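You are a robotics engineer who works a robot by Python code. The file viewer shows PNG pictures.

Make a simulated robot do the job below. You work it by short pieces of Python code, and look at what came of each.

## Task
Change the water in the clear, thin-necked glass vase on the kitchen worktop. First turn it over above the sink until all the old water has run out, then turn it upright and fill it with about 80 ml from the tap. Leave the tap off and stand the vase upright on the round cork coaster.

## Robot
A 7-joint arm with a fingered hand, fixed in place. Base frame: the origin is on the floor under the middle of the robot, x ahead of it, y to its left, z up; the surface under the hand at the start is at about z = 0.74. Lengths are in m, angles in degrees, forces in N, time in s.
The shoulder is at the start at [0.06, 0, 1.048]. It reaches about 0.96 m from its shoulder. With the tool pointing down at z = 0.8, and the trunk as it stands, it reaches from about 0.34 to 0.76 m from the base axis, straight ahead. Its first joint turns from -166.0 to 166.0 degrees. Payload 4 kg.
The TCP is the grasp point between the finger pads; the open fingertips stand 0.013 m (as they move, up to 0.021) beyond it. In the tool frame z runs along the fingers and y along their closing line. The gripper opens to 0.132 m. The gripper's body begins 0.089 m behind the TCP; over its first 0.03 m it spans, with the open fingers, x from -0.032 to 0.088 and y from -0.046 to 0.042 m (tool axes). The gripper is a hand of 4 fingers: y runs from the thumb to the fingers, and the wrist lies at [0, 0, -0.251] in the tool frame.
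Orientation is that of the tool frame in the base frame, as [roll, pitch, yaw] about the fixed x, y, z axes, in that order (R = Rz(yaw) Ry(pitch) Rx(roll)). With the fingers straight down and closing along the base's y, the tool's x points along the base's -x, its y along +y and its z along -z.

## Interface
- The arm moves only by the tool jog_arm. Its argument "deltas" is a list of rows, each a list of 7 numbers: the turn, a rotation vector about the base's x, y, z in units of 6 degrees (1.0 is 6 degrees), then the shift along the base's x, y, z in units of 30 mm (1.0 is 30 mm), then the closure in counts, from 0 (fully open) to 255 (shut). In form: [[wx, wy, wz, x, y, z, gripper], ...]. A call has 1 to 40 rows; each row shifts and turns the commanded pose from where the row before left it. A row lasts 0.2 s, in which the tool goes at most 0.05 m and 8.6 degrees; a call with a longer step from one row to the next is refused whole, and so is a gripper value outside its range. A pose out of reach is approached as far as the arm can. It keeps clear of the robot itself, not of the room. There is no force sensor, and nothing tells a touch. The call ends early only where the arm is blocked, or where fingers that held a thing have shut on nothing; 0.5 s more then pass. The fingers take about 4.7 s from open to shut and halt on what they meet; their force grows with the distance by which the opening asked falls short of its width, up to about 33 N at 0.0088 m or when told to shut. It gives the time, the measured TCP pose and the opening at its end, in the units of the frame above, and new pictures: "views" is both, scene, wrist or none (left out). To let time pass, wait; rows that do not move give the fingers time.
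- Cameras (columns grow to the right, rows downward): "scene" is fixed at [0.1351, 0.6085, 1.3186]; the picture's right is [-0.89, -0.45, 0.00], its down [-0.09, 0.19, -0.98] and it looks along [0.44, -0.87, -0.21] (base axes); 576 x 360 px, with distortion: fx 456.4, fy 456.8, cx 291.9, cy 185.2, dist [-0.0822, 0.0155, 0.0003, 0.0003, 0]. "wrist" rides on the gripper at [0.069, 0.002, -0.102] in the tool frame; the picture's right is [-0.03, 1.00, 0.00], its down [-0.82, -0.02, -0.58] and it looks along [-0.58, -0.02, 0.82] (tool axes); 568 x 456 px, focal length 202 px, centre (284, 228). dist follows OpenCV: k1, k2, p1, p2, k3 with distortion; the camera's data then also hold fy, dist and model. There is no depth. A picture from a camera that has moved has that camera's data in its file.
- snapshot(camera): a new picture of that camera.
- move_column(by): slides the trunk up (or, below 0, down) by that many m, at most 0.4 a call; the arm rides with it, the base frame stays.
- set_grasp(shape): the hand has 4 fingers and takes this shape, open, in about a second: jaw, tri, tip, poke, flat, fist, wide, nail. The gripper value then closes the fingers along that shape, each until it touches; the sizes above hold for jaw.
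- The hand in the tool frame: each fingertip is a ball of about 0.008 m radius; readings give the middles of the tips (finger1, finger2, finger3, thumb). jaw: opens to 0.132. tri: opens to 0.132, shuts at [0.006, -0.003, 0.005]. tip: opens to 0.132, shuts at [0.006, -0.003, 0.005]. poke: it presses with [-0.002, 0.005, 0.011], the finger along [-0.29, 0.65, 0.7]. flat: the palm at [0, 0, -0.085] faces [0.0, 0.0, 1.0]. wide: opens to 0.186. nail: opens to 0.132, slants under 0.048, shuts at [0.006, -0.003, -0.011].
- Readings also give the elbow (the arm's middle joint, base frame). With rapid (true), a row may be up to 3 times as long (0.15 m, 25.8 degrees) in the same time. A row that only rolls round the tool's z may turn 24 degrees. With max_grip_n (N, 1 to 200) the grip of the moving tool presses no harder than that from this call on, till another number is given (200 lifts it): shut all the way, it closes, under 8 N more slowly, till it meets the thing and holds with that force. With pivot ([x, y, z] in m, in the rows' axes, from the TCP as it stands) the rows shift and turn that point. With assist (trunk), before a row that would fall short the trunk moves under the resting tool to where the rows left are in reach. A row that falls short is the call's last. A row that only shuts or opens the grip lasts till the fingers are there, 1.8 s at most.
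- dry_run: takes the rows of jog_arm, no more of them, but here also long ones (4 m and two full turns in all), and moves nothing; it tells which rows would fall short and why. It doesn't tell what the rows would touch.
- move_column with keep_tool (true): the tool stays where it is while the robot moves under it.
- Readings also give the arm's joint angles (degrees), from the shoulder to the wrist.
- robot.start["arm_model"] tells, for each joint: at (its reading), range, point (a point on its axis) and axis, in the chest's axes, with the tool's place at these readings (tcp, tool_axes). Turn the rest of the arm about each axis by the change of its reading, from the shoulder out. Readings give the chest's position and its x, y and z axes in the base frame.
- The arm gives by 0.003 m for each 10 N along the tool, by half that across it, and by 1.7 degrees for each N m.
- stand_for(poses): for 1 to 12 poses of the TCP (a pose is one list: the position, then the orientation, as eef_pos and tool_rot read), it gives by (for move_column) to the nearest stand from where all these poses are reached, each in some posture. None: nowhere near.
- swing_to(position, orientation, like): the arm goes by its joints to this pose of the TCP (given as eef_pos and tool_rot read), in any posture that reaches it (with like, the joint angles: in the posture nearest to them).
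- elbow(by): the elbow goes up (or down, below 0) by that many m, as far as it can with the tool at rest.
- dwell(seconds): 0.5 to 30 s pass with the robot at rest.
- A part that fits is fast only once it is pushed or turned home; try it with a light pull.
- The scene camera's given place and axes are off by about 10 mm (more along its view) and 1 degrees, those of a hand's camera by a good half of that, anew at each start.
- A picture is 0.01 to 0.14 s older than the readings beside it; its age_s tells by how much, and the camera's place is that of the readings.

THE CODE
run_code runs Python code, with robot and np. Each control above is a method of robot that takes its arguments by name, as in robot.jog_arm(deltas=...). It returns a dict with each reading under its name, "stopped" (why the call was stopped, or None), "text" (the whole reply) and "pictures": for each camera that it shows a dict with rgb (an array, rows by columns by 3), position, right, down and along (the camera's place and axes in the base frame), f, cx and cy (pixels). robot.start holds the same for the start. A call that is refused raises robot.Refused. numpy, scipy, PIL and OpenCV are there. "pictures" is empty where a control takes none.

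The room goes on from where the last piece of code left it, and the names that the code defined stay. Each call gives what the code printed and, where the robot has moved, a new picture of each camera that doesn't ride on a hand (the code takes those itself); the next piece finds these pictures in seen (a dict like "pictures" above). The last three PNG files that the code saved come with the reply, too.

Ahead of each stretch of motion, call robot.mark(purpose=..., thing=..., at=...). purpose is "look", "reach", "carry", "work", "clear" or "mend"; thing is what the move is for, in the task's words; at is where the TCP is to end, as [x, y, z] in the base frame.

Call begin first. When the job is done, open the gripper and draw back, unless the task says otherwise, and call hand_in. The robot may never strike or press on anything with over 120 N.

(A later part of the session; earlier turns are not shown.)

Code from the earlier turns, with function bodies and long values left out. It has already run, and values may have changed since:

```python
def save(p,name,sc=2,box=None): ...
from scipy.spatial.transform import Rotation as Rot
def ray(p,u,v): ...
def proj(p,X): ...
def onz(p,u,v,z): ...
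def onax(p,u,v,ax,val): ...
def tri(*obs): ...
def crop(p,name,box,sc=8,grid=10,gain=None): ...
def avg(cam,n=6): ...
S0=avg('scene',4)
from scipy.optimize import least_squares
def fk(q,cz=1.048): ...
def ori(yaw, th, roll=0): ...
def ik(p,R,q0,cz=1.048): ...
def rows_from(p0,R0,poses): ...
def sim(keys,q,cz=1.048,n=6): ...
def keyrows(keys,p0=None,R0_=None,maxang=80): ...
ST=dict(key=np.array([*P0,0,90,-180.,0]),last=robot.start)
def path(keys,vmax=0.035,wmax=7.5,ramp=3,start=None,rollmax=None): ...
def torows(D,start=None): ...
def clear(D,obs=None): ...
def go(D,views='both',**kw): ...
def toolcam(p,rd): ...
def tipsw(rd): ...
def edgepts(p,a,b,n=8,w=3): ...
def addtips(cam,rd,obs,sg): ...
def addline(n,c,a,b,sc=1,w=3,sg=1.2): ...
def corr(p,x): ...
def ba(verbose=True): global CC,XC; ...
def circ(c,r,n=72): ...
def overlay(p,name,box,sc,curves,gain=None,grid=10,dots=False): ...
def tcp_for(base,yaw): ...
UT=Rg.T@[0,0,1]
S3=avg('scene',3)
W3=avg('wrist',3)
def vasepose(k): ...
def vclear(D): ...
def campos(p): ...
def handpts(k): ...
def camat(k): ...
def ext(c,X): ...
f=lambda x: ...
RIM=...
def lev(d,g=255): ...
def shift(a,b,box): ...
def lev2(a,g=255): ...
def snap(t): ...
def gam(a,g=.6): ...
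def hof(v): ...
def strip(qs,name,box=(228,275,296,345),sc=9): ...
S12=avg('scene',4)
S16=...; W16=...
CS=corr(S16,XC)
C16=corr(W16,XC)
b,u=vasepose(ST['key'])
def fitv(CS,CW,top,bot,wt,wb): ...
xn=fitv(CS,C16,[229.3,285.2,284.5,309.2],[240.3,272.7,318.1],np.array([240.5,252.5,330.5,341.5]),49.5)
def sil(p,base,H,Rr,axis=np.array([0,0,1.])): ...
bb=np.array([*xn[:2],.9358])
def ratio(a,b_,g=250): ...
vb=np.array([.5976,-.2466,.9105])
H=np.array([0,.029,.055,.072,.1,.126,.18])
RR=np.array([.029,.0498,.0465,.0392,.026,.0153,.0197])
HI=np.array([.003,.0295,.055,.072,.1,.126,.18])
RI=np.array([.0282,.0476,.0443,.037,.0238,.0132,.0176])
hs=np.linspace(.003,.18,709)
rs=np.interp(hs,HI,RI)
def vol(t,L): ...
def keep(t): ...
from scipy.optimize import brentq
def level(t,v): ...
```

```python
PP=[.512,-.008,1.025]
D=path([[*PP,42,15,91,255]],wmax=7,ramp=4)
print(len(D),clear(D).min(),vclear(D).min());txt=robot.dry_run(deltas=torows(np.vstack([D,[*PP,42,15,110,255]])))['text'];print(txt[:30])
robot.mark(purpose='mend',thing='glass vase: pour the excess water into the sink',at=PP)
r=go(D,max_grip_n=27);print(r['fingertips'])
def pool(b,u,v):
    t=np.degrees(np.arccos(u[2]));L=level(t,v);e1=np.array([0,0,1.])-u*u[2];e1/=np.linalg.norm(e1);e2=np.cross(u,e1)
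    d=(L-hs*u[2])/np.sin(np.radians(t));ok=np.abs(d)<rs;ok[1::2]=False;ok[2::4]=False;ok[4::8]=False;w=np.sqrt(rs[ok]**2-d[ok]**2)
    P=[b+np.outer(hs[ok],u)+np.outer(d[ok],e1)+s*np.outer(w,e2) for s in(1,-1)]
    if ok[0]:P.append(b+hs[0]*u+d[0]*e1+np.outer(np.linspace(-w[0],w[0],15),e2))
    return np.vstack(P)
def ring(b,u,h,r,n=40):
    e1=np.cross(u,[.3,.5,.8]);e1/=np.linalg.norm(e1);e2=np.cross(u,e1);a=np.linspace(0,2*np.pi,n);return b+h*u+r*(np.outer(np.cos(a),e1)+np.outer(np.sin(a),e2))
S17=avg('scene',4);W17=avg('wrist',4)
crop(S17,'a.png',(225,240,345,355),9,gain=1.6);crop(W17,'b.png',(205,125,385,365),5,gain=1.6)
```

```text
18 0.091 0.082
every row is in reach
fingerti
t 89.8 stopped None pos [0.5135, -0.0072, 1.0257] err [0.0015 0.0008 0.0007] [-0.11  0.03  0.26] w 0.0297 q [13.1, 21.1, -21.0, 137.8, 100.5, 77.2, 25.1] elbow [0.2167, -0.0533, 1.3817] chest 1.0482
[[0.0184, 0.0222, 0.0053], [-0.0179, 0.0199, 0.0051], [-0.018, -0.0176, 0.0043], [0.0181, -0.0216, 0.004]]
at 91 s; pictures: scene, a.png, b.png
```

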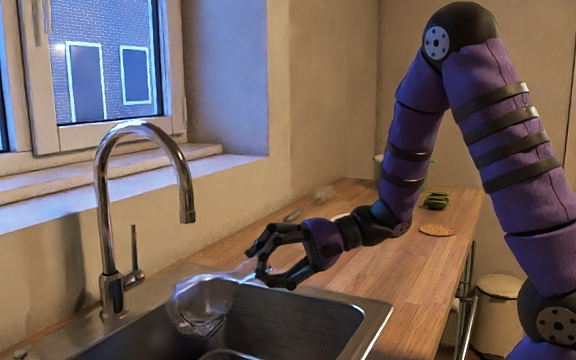

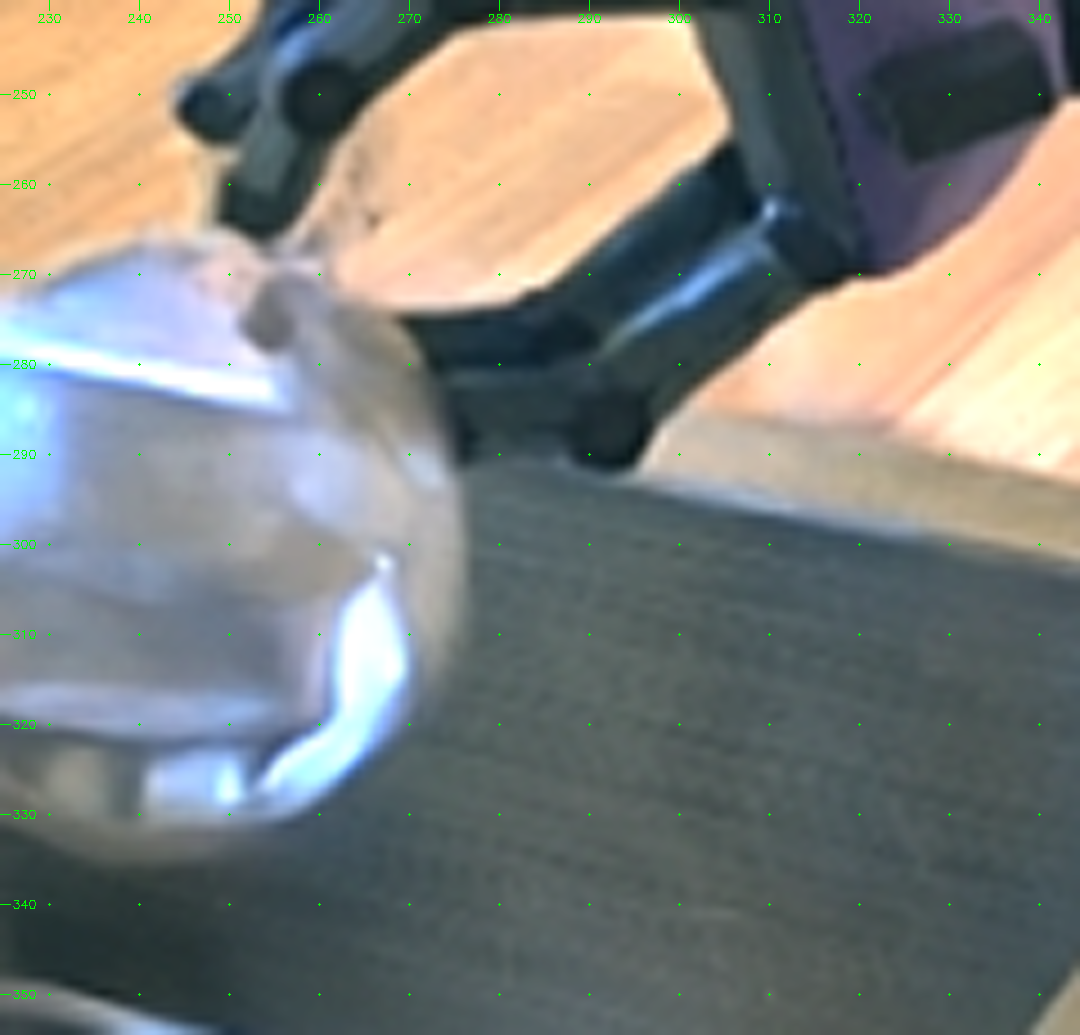

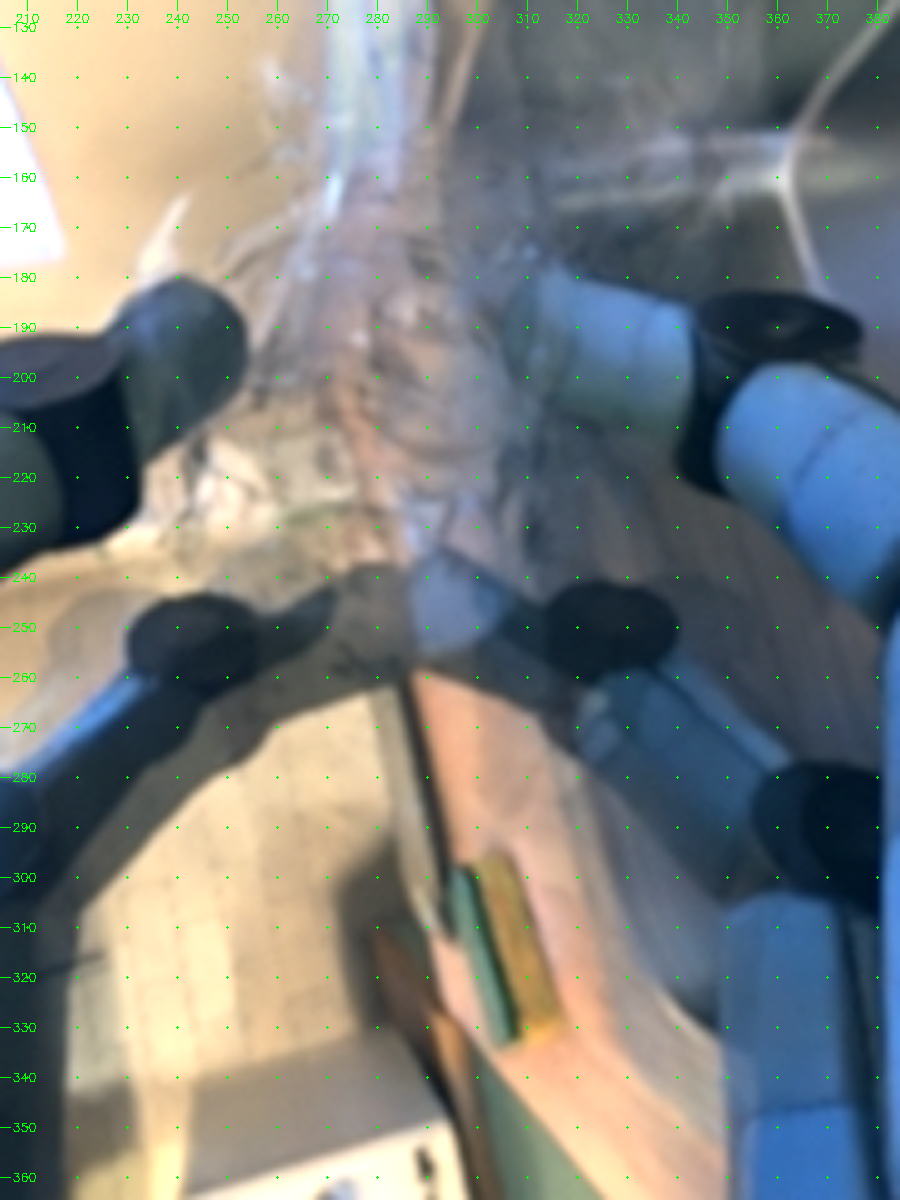

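```python
S18=avg('scene',1);W18=avg('wrist',1)
crop(S18,'a.png',(130,200,330,360),7);save(W18,'b.png',2.5)
```

```text
at 94 s; pictures: a.png, b.png
```

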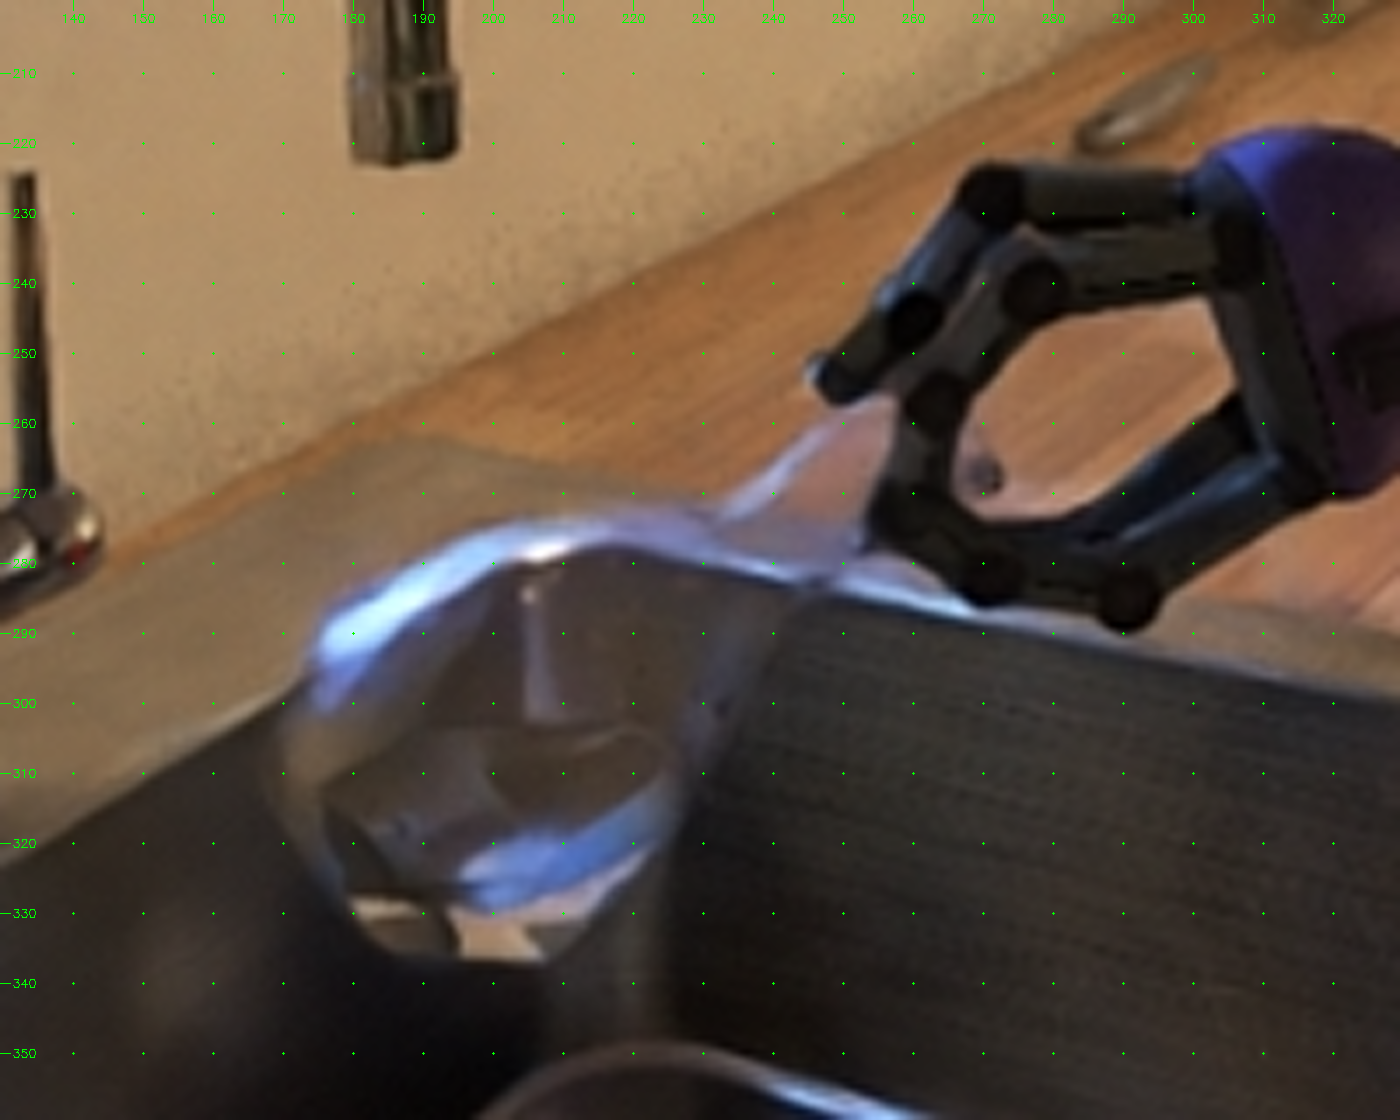

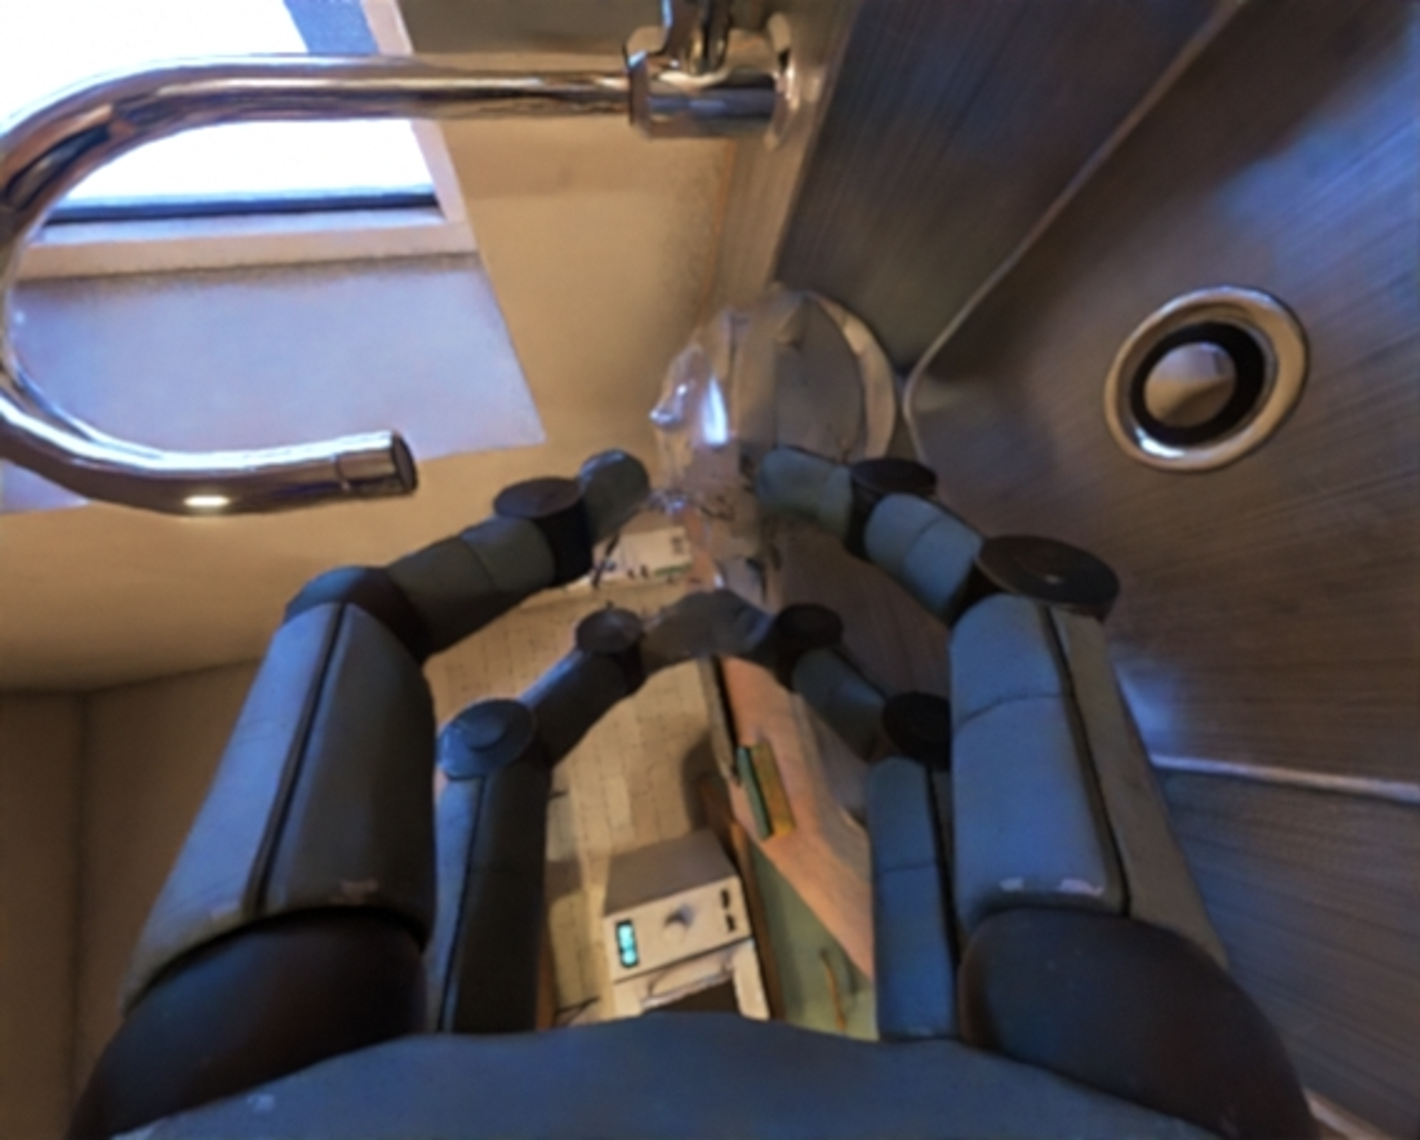

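```python
D=path([[.52,.145,.945,42,77,91,255]],vmax=.02,wmax=6.5,ramp=3)
print(len(D),clear(D).min(),clear(D,RIM).min())
robot.mark(purpose='mend',thing='glass vase: set it down in the sink to grip anew',at=[.52,.145,.91])
r=go(D);print(r['fingertips']);RD19=r
S19=avg('scene',3);W19=avg('wrist',4)
save(S19,'s.png',3);save(W19,'w.png',2.5)
```

```text
13 0.047 0.117
t 97.6 stopped None pos [0.521, 0.1466, 0.9463] err [0.001  0.0016 0.0013] [ 0.12 -0.03 -0.13] w 0.0251 q [-34.5, 21.4, -24.3, 111.9, 24.2, 39.3, 134.0] elbow [0.2041, 0.081, 1.3807] chest 1.0482
[[0.0184, 0.0199, 0.0037], [-0.018, 0.0035, -0.0008], [-0.0181, -0.0032, -0.0019], [0.0187, -0.0184, 0.0024]]
at 98 s; pictures: scene, s.png, w.png
```

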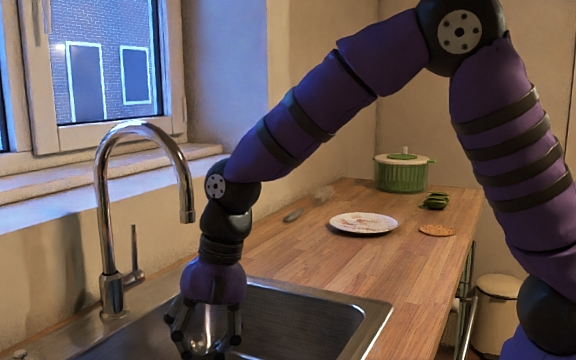

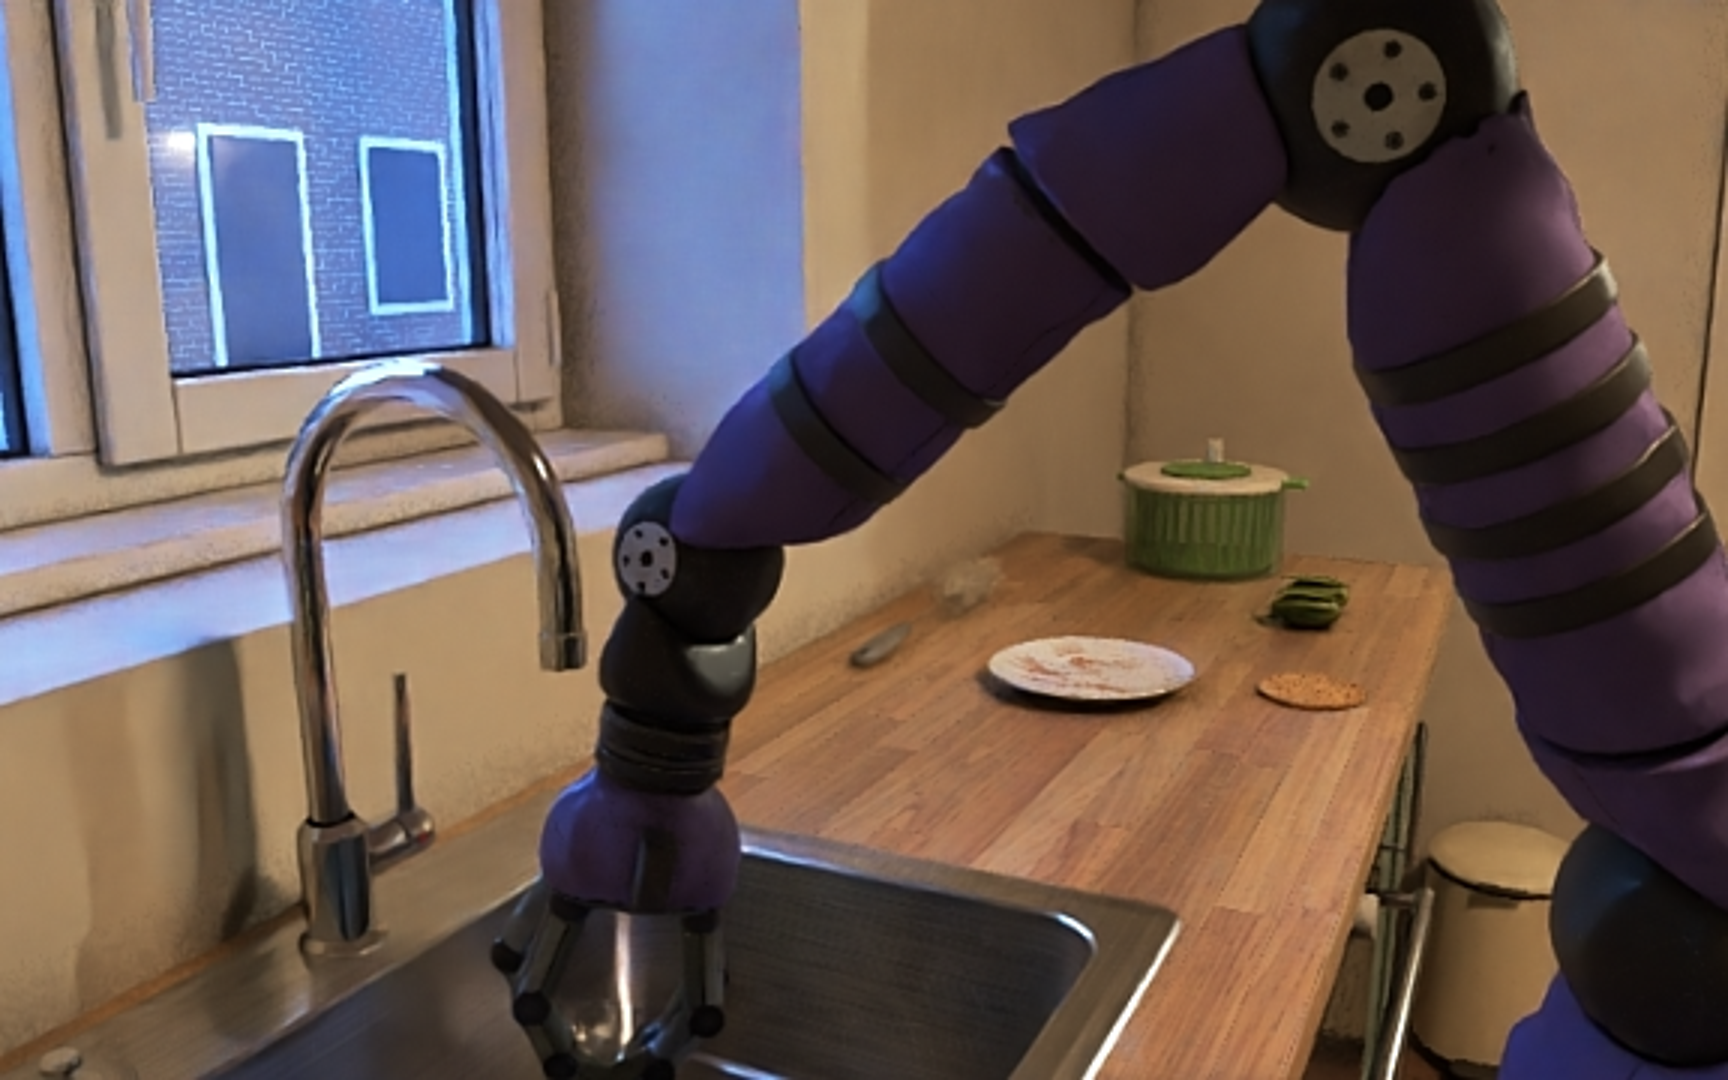

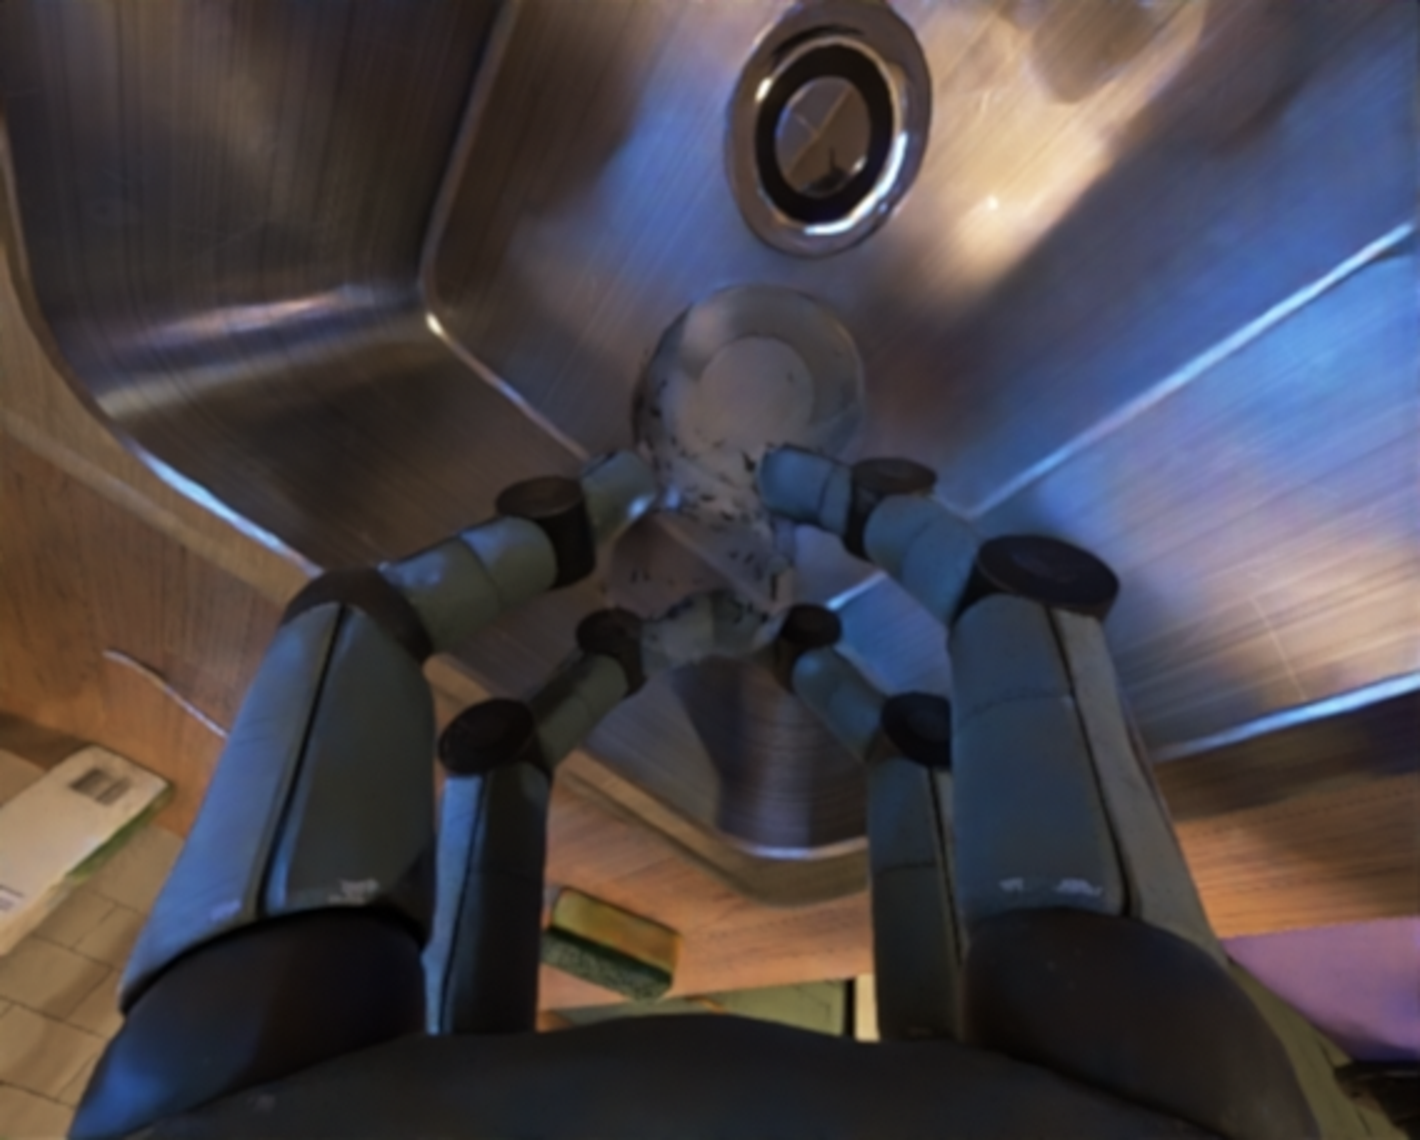

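```python
W19=avg('wrist',8);C19=corr(W19,XC);print(campos(W19))
crop(W19,'a.png',(220,100,365,290),7,gain=3)
crop(gam(S19['rgb']),'b.png',(160,300,250,360),12,gain=1.5)
```

```text
[-0.0008  0.0014  0.0029]
at 98 s; pictures: a.png, b.png
```

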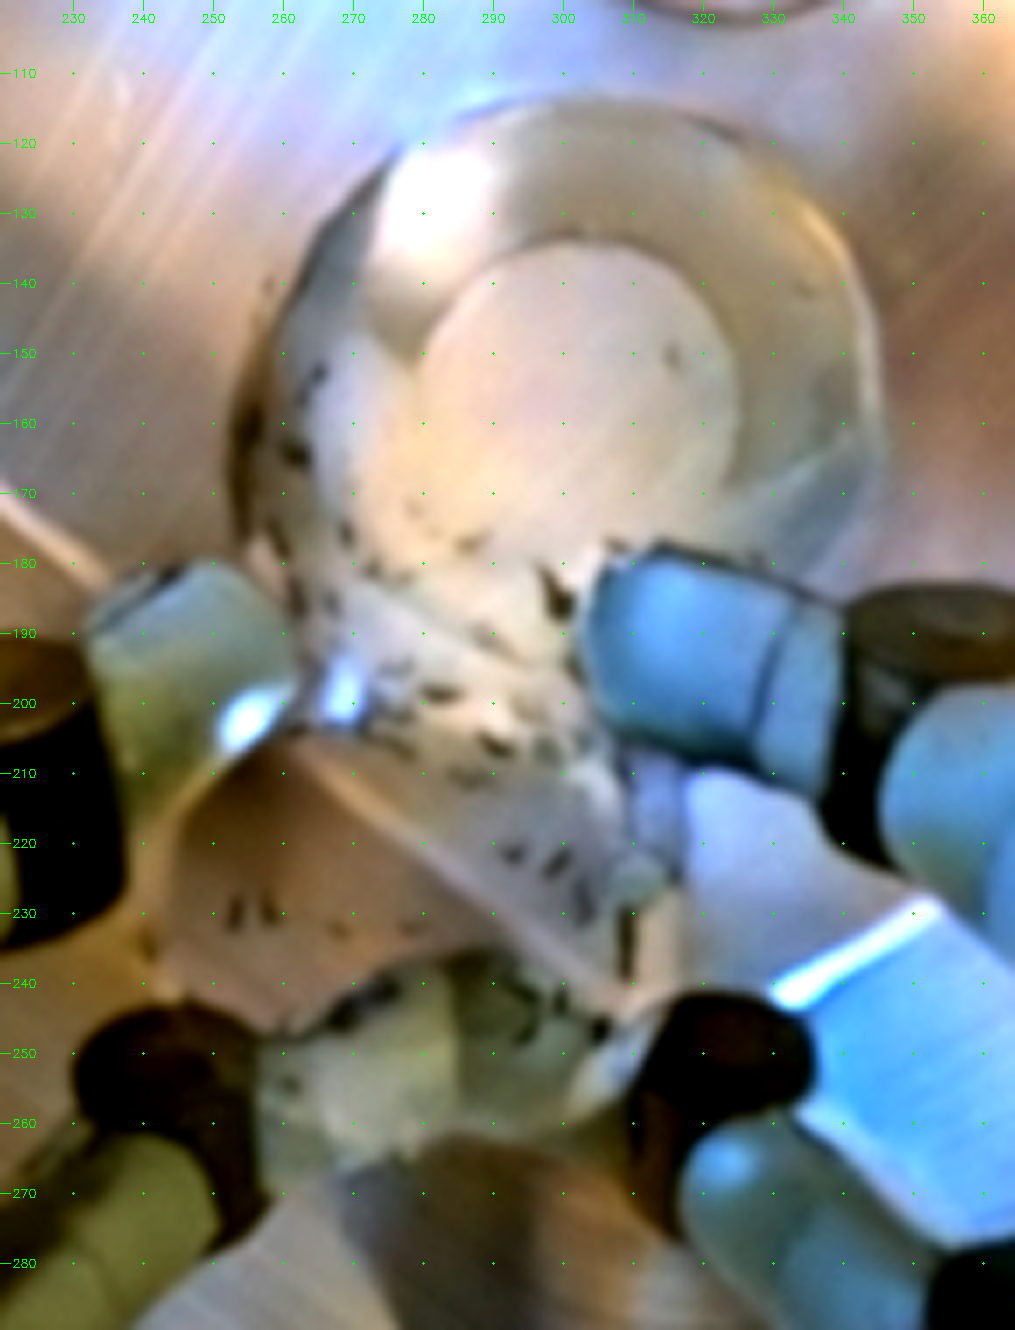

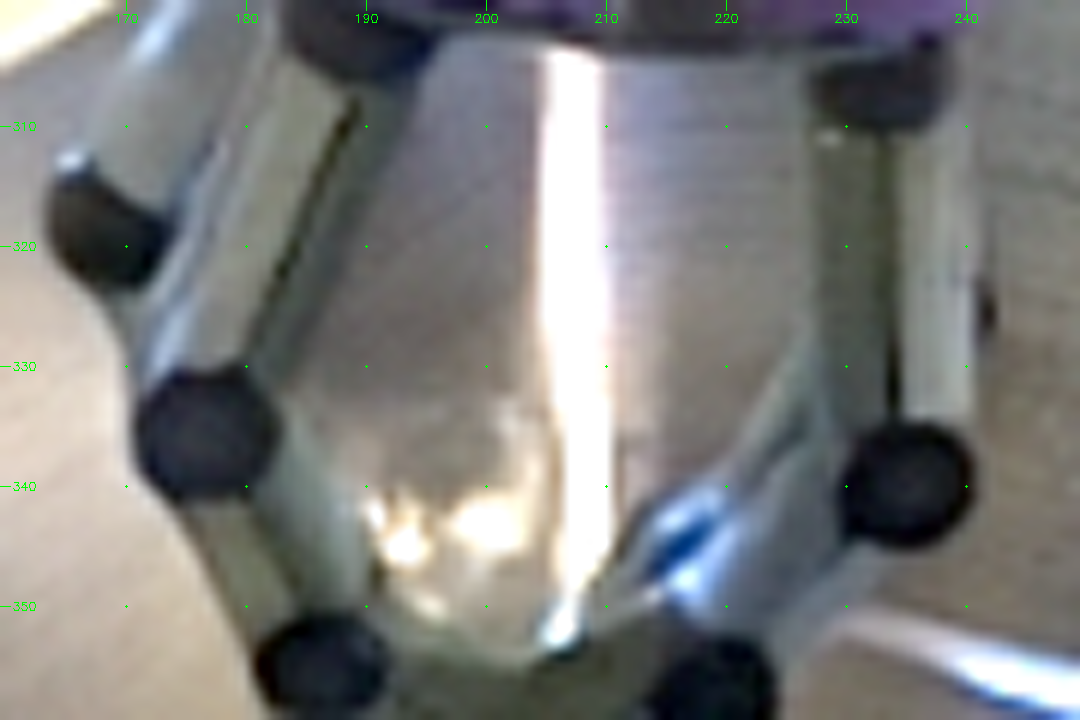

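```python
def uvec(a): u=np.array([a[0],a[1],1.]);return u/np.linalg.norm(u)
def f(x):
    b=x[:3];u=uvec(x[3:]);m=ext(C19,ring(b,u,.18,.0197,200));d=ext(C19,ring(b,u,.003,.0283,200));w=ext(C19,ring(b,u,.029,.049,200))
    return np.r_[(m-[238.5,199,317,268])/[1,2,1,3],(d[:3]-[278.7,134,325.5])/.7,(w[1:3]-[113,346])/1.2]
o=least_squares(f,[.52,.15,.78,0,0],x_scale=[.001]*3+[.01]*2);b19=o.x[:3];u19=uvec(o.x[3:]);print(b19,u19,o.fun.round(1),b19+.18*u19)
print(np.sqrt(np.diag(np.linalg.inv(o.jac.T@o.jac))))
overlay(C19,'a.png',(220,100,365,290),7,[(ring(b19,u19,.18,.0197),(255,0,0)),(ring(b19,u19,.003,.0283),(255,0,255)),(ring(b19,u19,.029,.0498),(255,255,0)),(sil(C19,b19,H,RR,u19),(255,0,0))],gain=3)
```

```text
[0.5222 0.1604 0.7907] [-0.0056 -0.1181  0.993 ] [-0.4  0.2  0.4 -0.2  0.8 -0.5 -0.4  0.7 -0.5] [0.5211 0.1391 0.9694]
[0.0006 0.0006 0.0014 0.005  0.0058]
at 98 s; pictures: a.png
```

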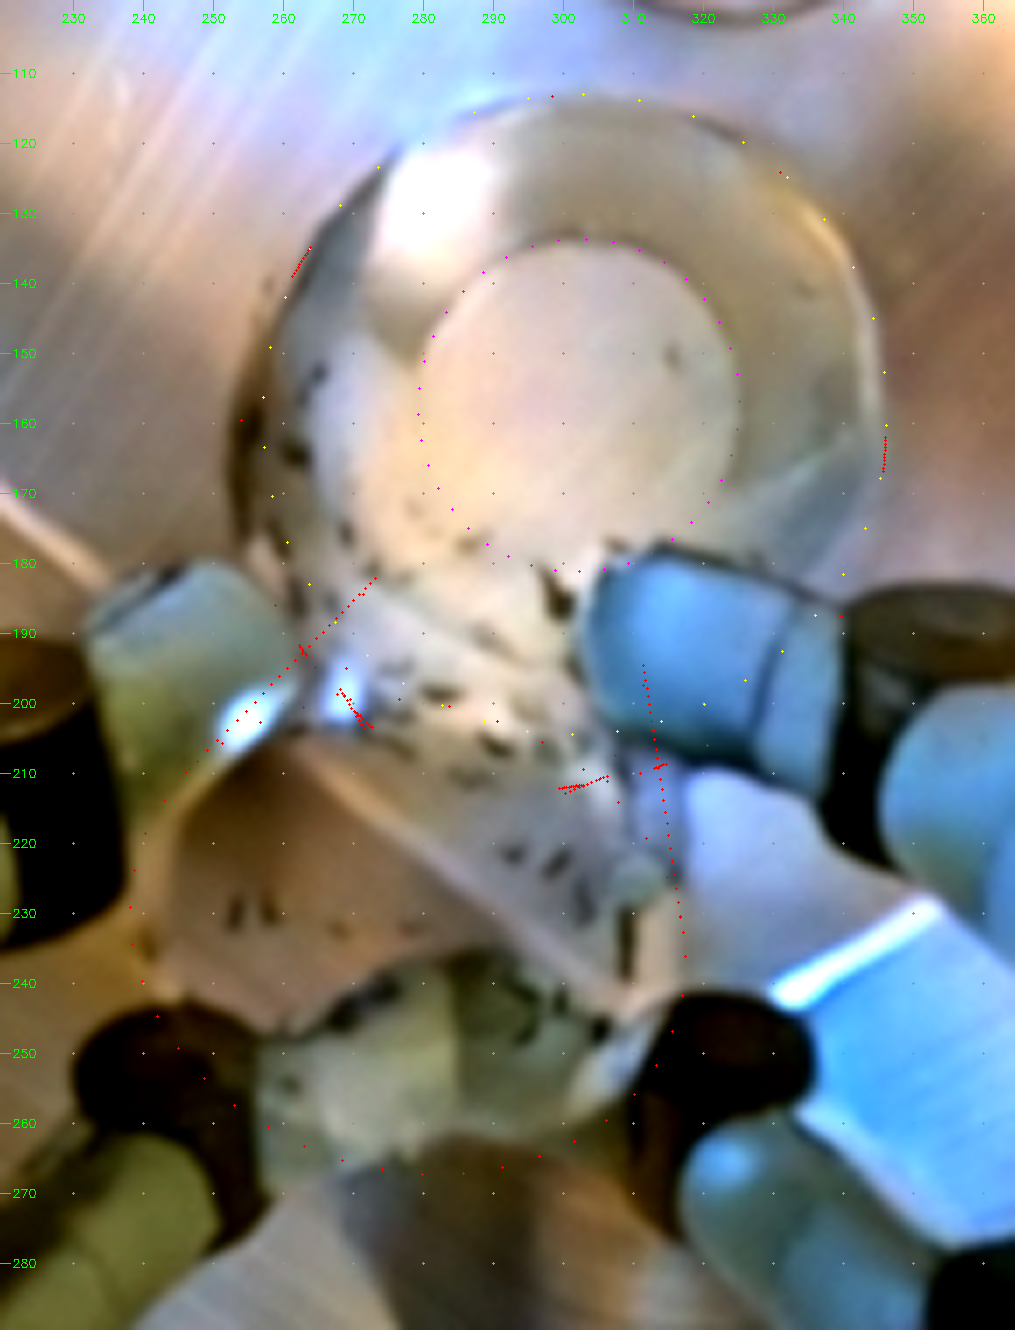

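```python
def tokey(p,R,g,near):
    o=least_squares(lambda a:Rot.from_matrix(ori(*a)@R.T).as_rotvec(),near);return np.array([*p,*o.x,g])
k=ST['key'];Rk=ori(*k[3:6]);BT=Rk.T@(b19-campos(W19)-k[:3]);UT=Rk.T@u19
ax=np.cross(u19,[0,0,1]);Rn=Rot.from_rotvec(ax/np.linalg.norm(ax)*np.arccos(u19[2])).as_matrix()@Rk
VS=np.array([.522,.145,.741])
kn=tokey(VS-[0,0,.0015]-Rn@BT,Rn,255,k[3:6]);print(kn)
up=lambda dz:kn+np.array([0,0,dz,0,0,0,0])
D=np.vstack([path([up(.007)],vmax=.014,wmax=3,ramp=1),up(.003),up(0)]);print(len(D),clear(D).min());txt=robot.dry_run(deltas=torows(D))['text'];print(txt[:60])
if txt.startswith('every'):
    robot.mark(purpose='mend',thing='glass vase: set it down in the sink to grip anew',at=kn[:3].tolist())
    r=go(D);print(r['fingertips'])
    W20=avg('wrist',6);print(campos(W20))
    crop(W20,'a.png',(220,100,365,290),7,gain=3);save(W20,'w.png',2)
    print(shift(W19,W20,(275,125,335,165)),shift(W19,W20,(240,195,320,235)))
```

```text
[  0.52     0.1497   0.8973  11.9997  80.4878  60.4521 255.    ]
6 0.051
every row is in reach
fingertips at the last pose, as now be
t 99.3 stopped None pos [0.5197, 0.1514, 0.8999] err [-0.0003  0.0017  0.0026] [ 0.12 -0.17 -0.09] w 0.0251 q [-39.7, 27.6, -26.3, 112.2, 19.9, 34.5, 139.9] elbow [0.2261, 0.1148, 1.3603] chest 1.0483
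[[0.0184, 0.0199, 0.0037], [-0.018, 0.0035, -0.0008], [-0.0181, -0.0032, -0.0019], [0.0187, -0.0184, 0.0024]]
[-0.0002  0.0015  0.0035]
[-2.55  3.7 ] [0.11 0.37]
at 99 s; pictures: scene, a.png, w.png
```

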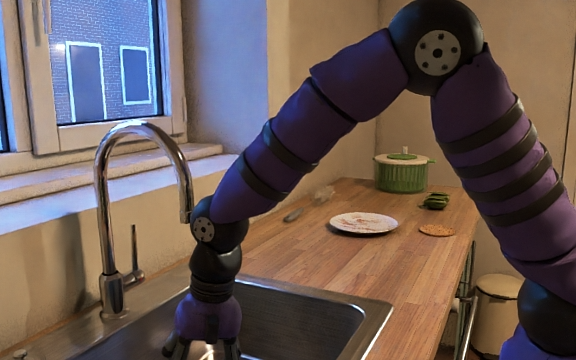

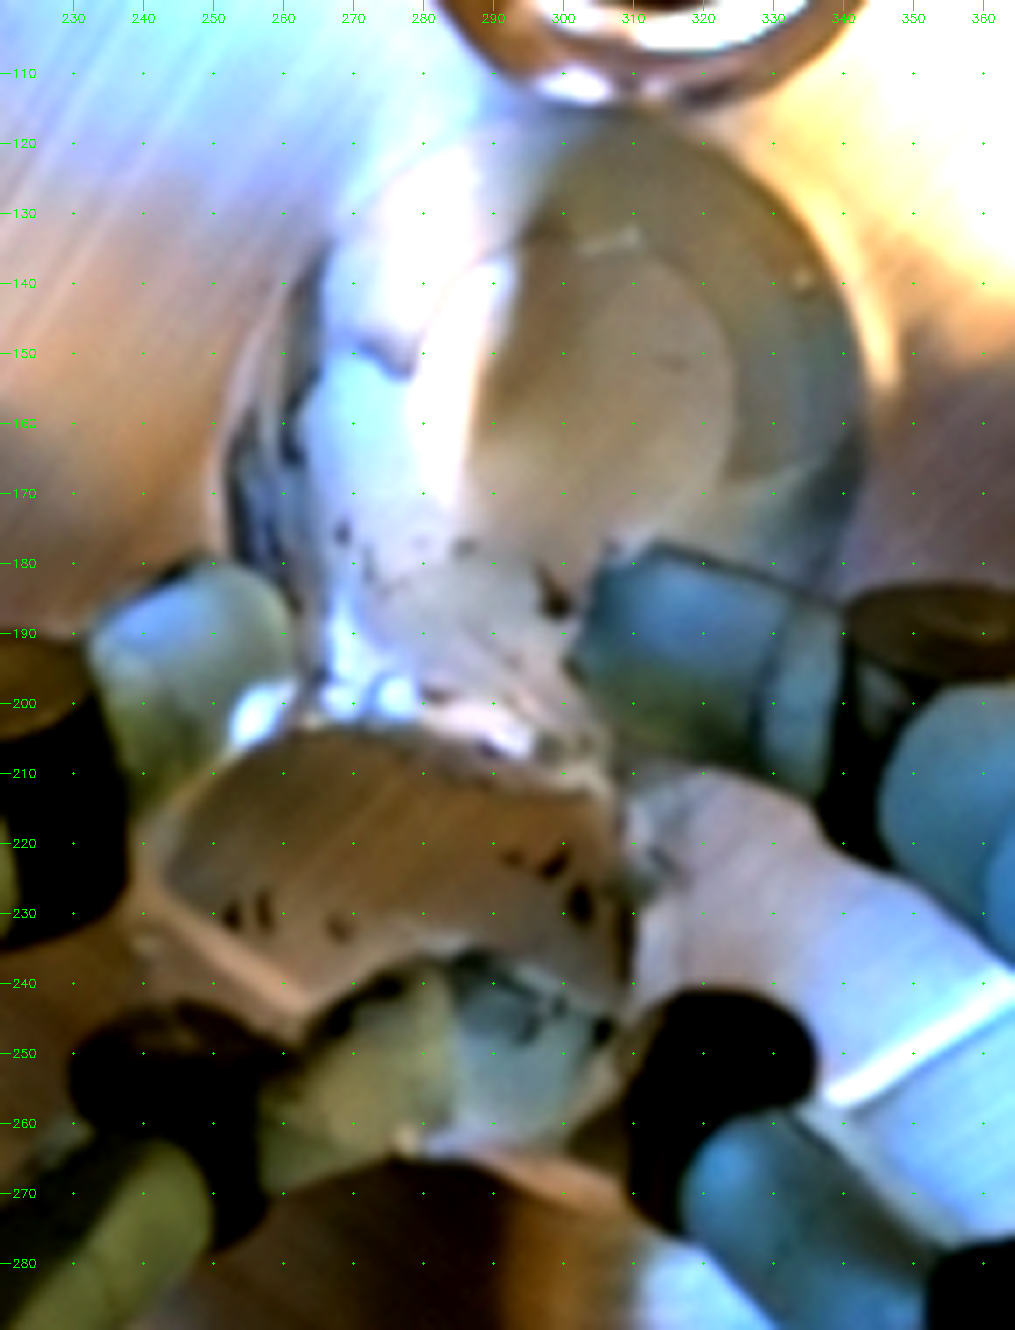

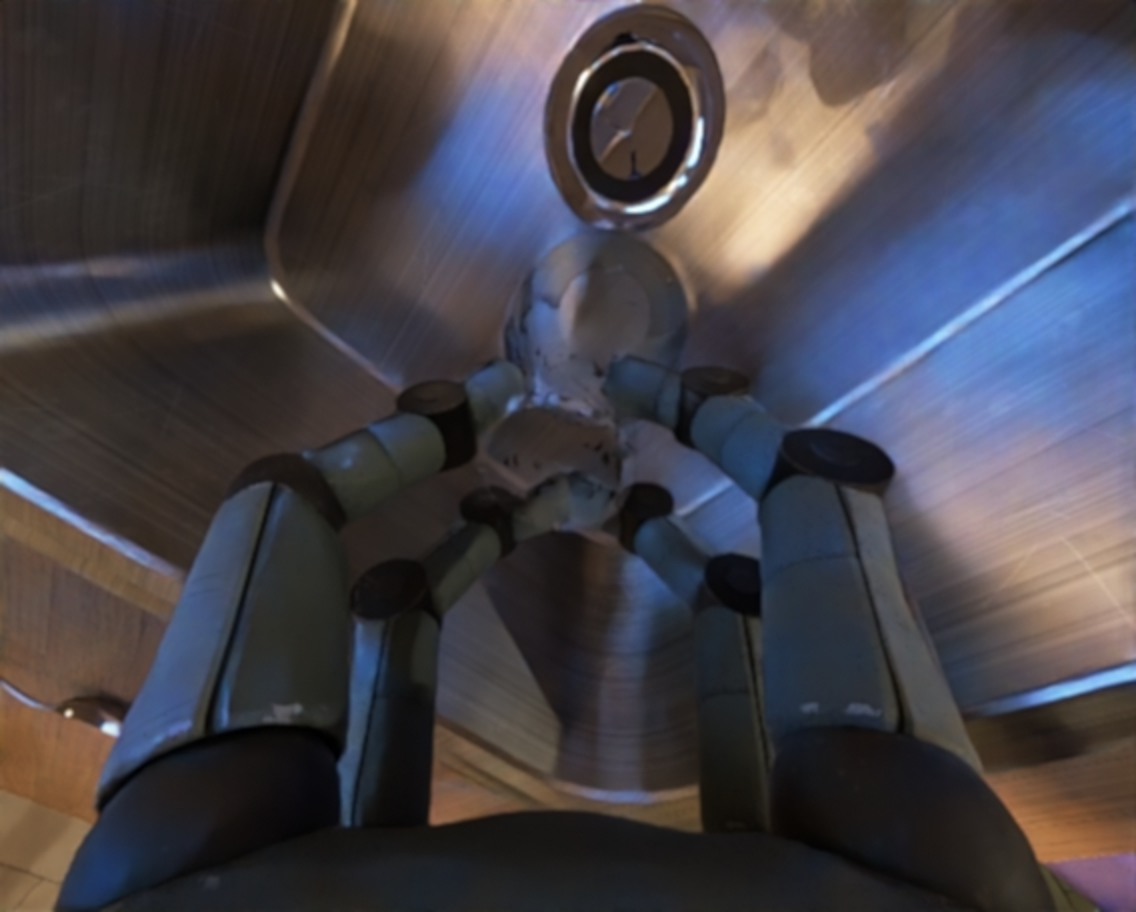

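```python
k1=up(-.003);k2=k1.copy();k2[6]=110
robot.mark(purpose='mend',thing='glass vase: let go to grip anew',at=k1[:3].tolist())
r=go(np.array([k1,k1,k2]));print(r['fingertips'])
W21=avg('wrist',8);C21=corr(W21,XC);print(campos(W21))
overlay(C21,'a.png',(220,100,365,290),7,[(circ(VS+[0,0,.18],.0197,40),(255,0,0)),(circ(VS+[0,0,.003],.0283,40),(255,0,255)),(circ(VS+[0,0,.029],.0473,40),(255,255,0))],gain=2.5)
```

```text
t 101.7 stopped None pos [0.5201, 0.1513, 0.8947] err [0.0001 0.0016 0.0004] [ 0.19 -0.11 -0.09] w 0.0748 q [-39.3, 28.1, -25.9, 112.3, 20.4, 34.0, 139.4] elbow [0.2255, 0.118, 1.3561] chest 1.0482
[[0.0177, 0.0446, 0.0052], [-0.0172, 0.0455, 0.0059], [-0.0177, -0.0447, 0.0045], [0.019, -0.0466, 0.0056]]
[0.0009 0.0014 0.0001]
at 102 s; pictures: scene, a.png
```

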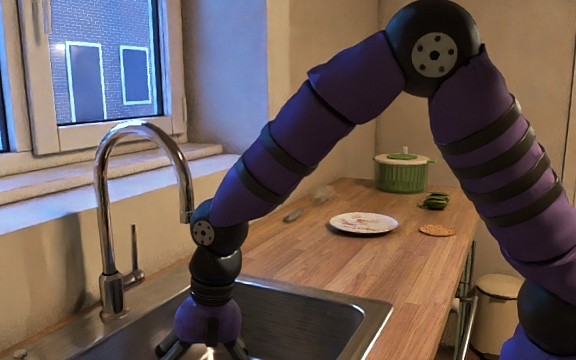

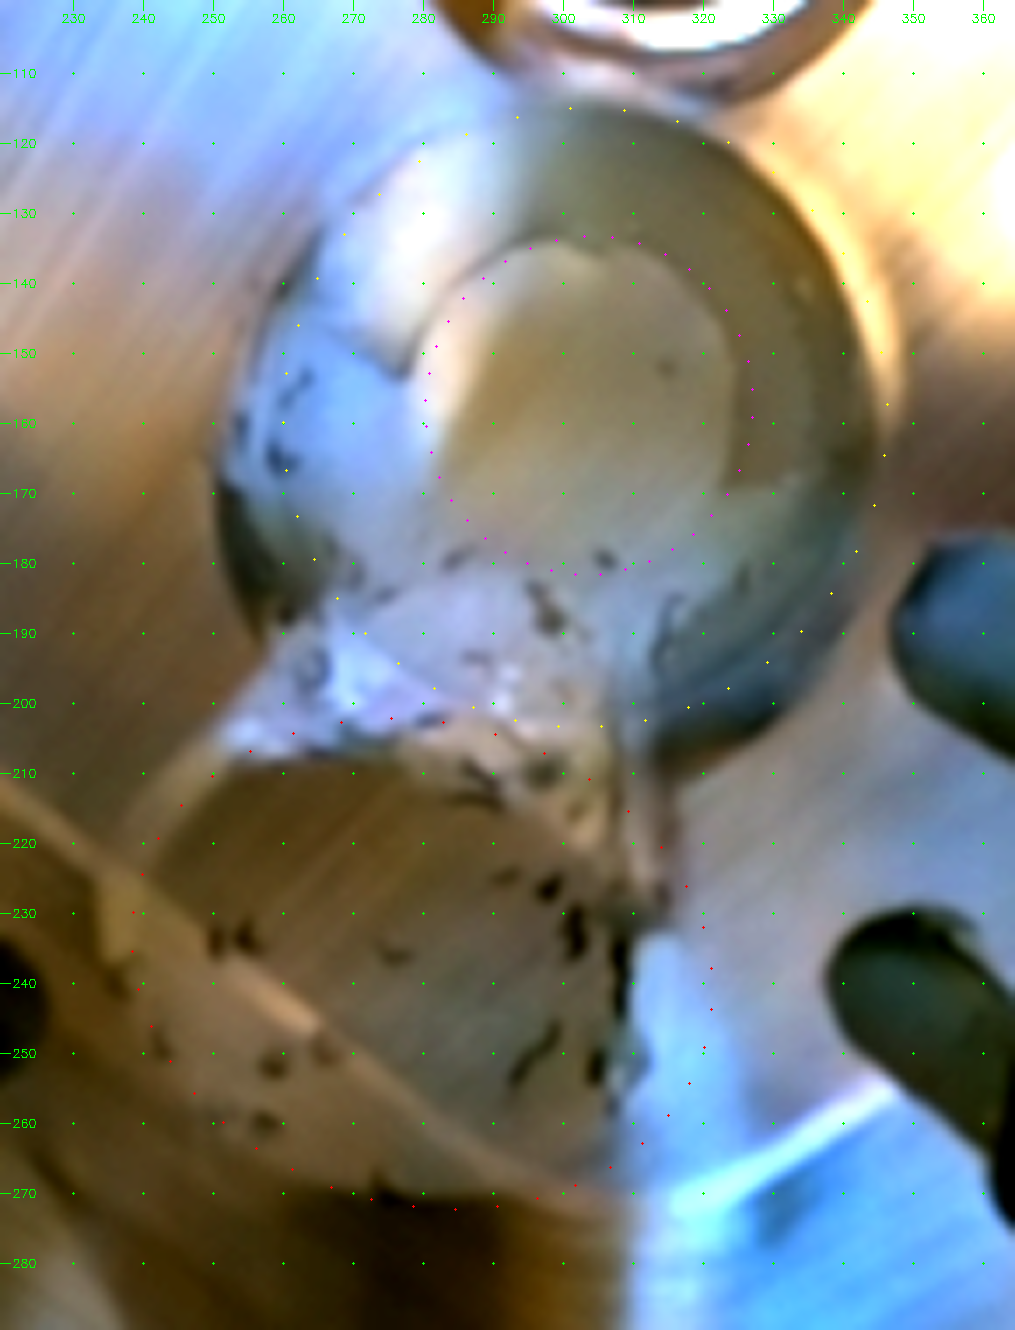

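```python
def f(x):
    b=np.array([*x,.7405]);m=ext(C21,circ(b+[0,0,.18],.0197,200));d=ext(C21,circ(b+[0,0,.003],.0283,200));return np.r_[(m[[0,1,2]]-[234.5,202.5,315.5])/2,d[:3]-[278,133.7,325.3]]
o=least_squares(f,VS[:2],x_scale=.001);VS=np.array([*o.x,.7405]);print(VS,o.fun)
def vdist(D,b):
    o=[];hq=np.linspace(0,.18,91);rq=np.interp(hq,H,RR)
    for k in D:
        P,r=handpts(k);rad=np.linalg.norm(P[:,:2]-b[:2],axis=1);z=P[:,2]-b[2]
        d=np.hypot(np.maximum(rad[:,None]-rq,0),z[:,None]-hq).min(1)-r;o.append(d.min())
    return np.array(o).round(3)
def sinkd(D):
    o=[]
    for k in D:
        P,r=handpts(k);q=np.abs(P[:,:2]-[.5375,.0725])-[.1825-.04,.2325-.04];ins=.04-(np.linalg.norm(np.maximum(q,0),axis=1)+np.minimum(q.max(1),0))
        d=np.minimum(np.hypot(np.maximum(ins,0),np.maximum(P[:,2]-.912,0)),P[:,2]-.741)-r;o.append(d.min())
    return np.array(o).round(3)
TB=32;HB=.0415;YB=66
def tcpb(base,yaw):
    R=ori(yaw,TB);return np.array(base)+[0,0,HB]+.002*np.array([np.cos(np.radians(yaw)),np.sin(np.radians(yaw)),0])-R[:,2]*.005
GB=tcpb(VS,YB);RB=ori(YB,TB)
D=path([[.535,.10,.915,22,74,50,70],[.505,.058,.88,52,48,15,10],[*(GB-RB[:,2]*.06),YB,TB,0,0],[*GB,YB,TB,0,0]],vmax=.02,wmax=8,ramp=3)
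print(GB,len(D));print(clear(D));print(vdist(D,VS));print(sinkd(D))
D2=path([[.51,.11,.87,60,30,0,255],[.55,.10,.99,45,15,112,255]],vmax=.1,wmax=25,ramp=0,start=D[-1])
print(robot.dry_run(deltas=torows(np.vstack([D,D2])))['text'])
```

```text
[0.5235 0.147  0.7405] [-0.2427  0.0388  0.1639  0.4064 -0.0286 -0.3113]
[0.5226 0.145  0.7846] 23
[0.066 0.06  0.054 0.05  0.054 0.059 0.064 0.067 0.072 0.079 0.086 0.095 0.106 0.117 0.13  0.146 0.163 0.178 0.188 0.195 0.199 0.199 0.199]
[ 0.02   0.017  0.012  0.004 -0.004 -0.008 -0.008 -0.007 -0.005 -0.008 -0.004  0.01   0.023  0.035  0.045  0.05   0.047  0.042  0.031  0.022  0.017
  0.014  0.012]
[0.097 0.102 0.108 0.115 0.12  0.121 0.122 0.121 0.11  0.098 0.087 0.076 0.066 0.059 0.054 0.056 0.04  0.026 0.02  0.022 0.023 0.02  0.018]
every row is in reach
fingertips at the last pose, as now bent (base frame): [[0.545, 0.096, 0.943], [0.525, 0.123, 0.955], [0.563, 0.114, 1.036], [0.585, 0.087, 1.024]]
at 102 s; pictures: scene
```

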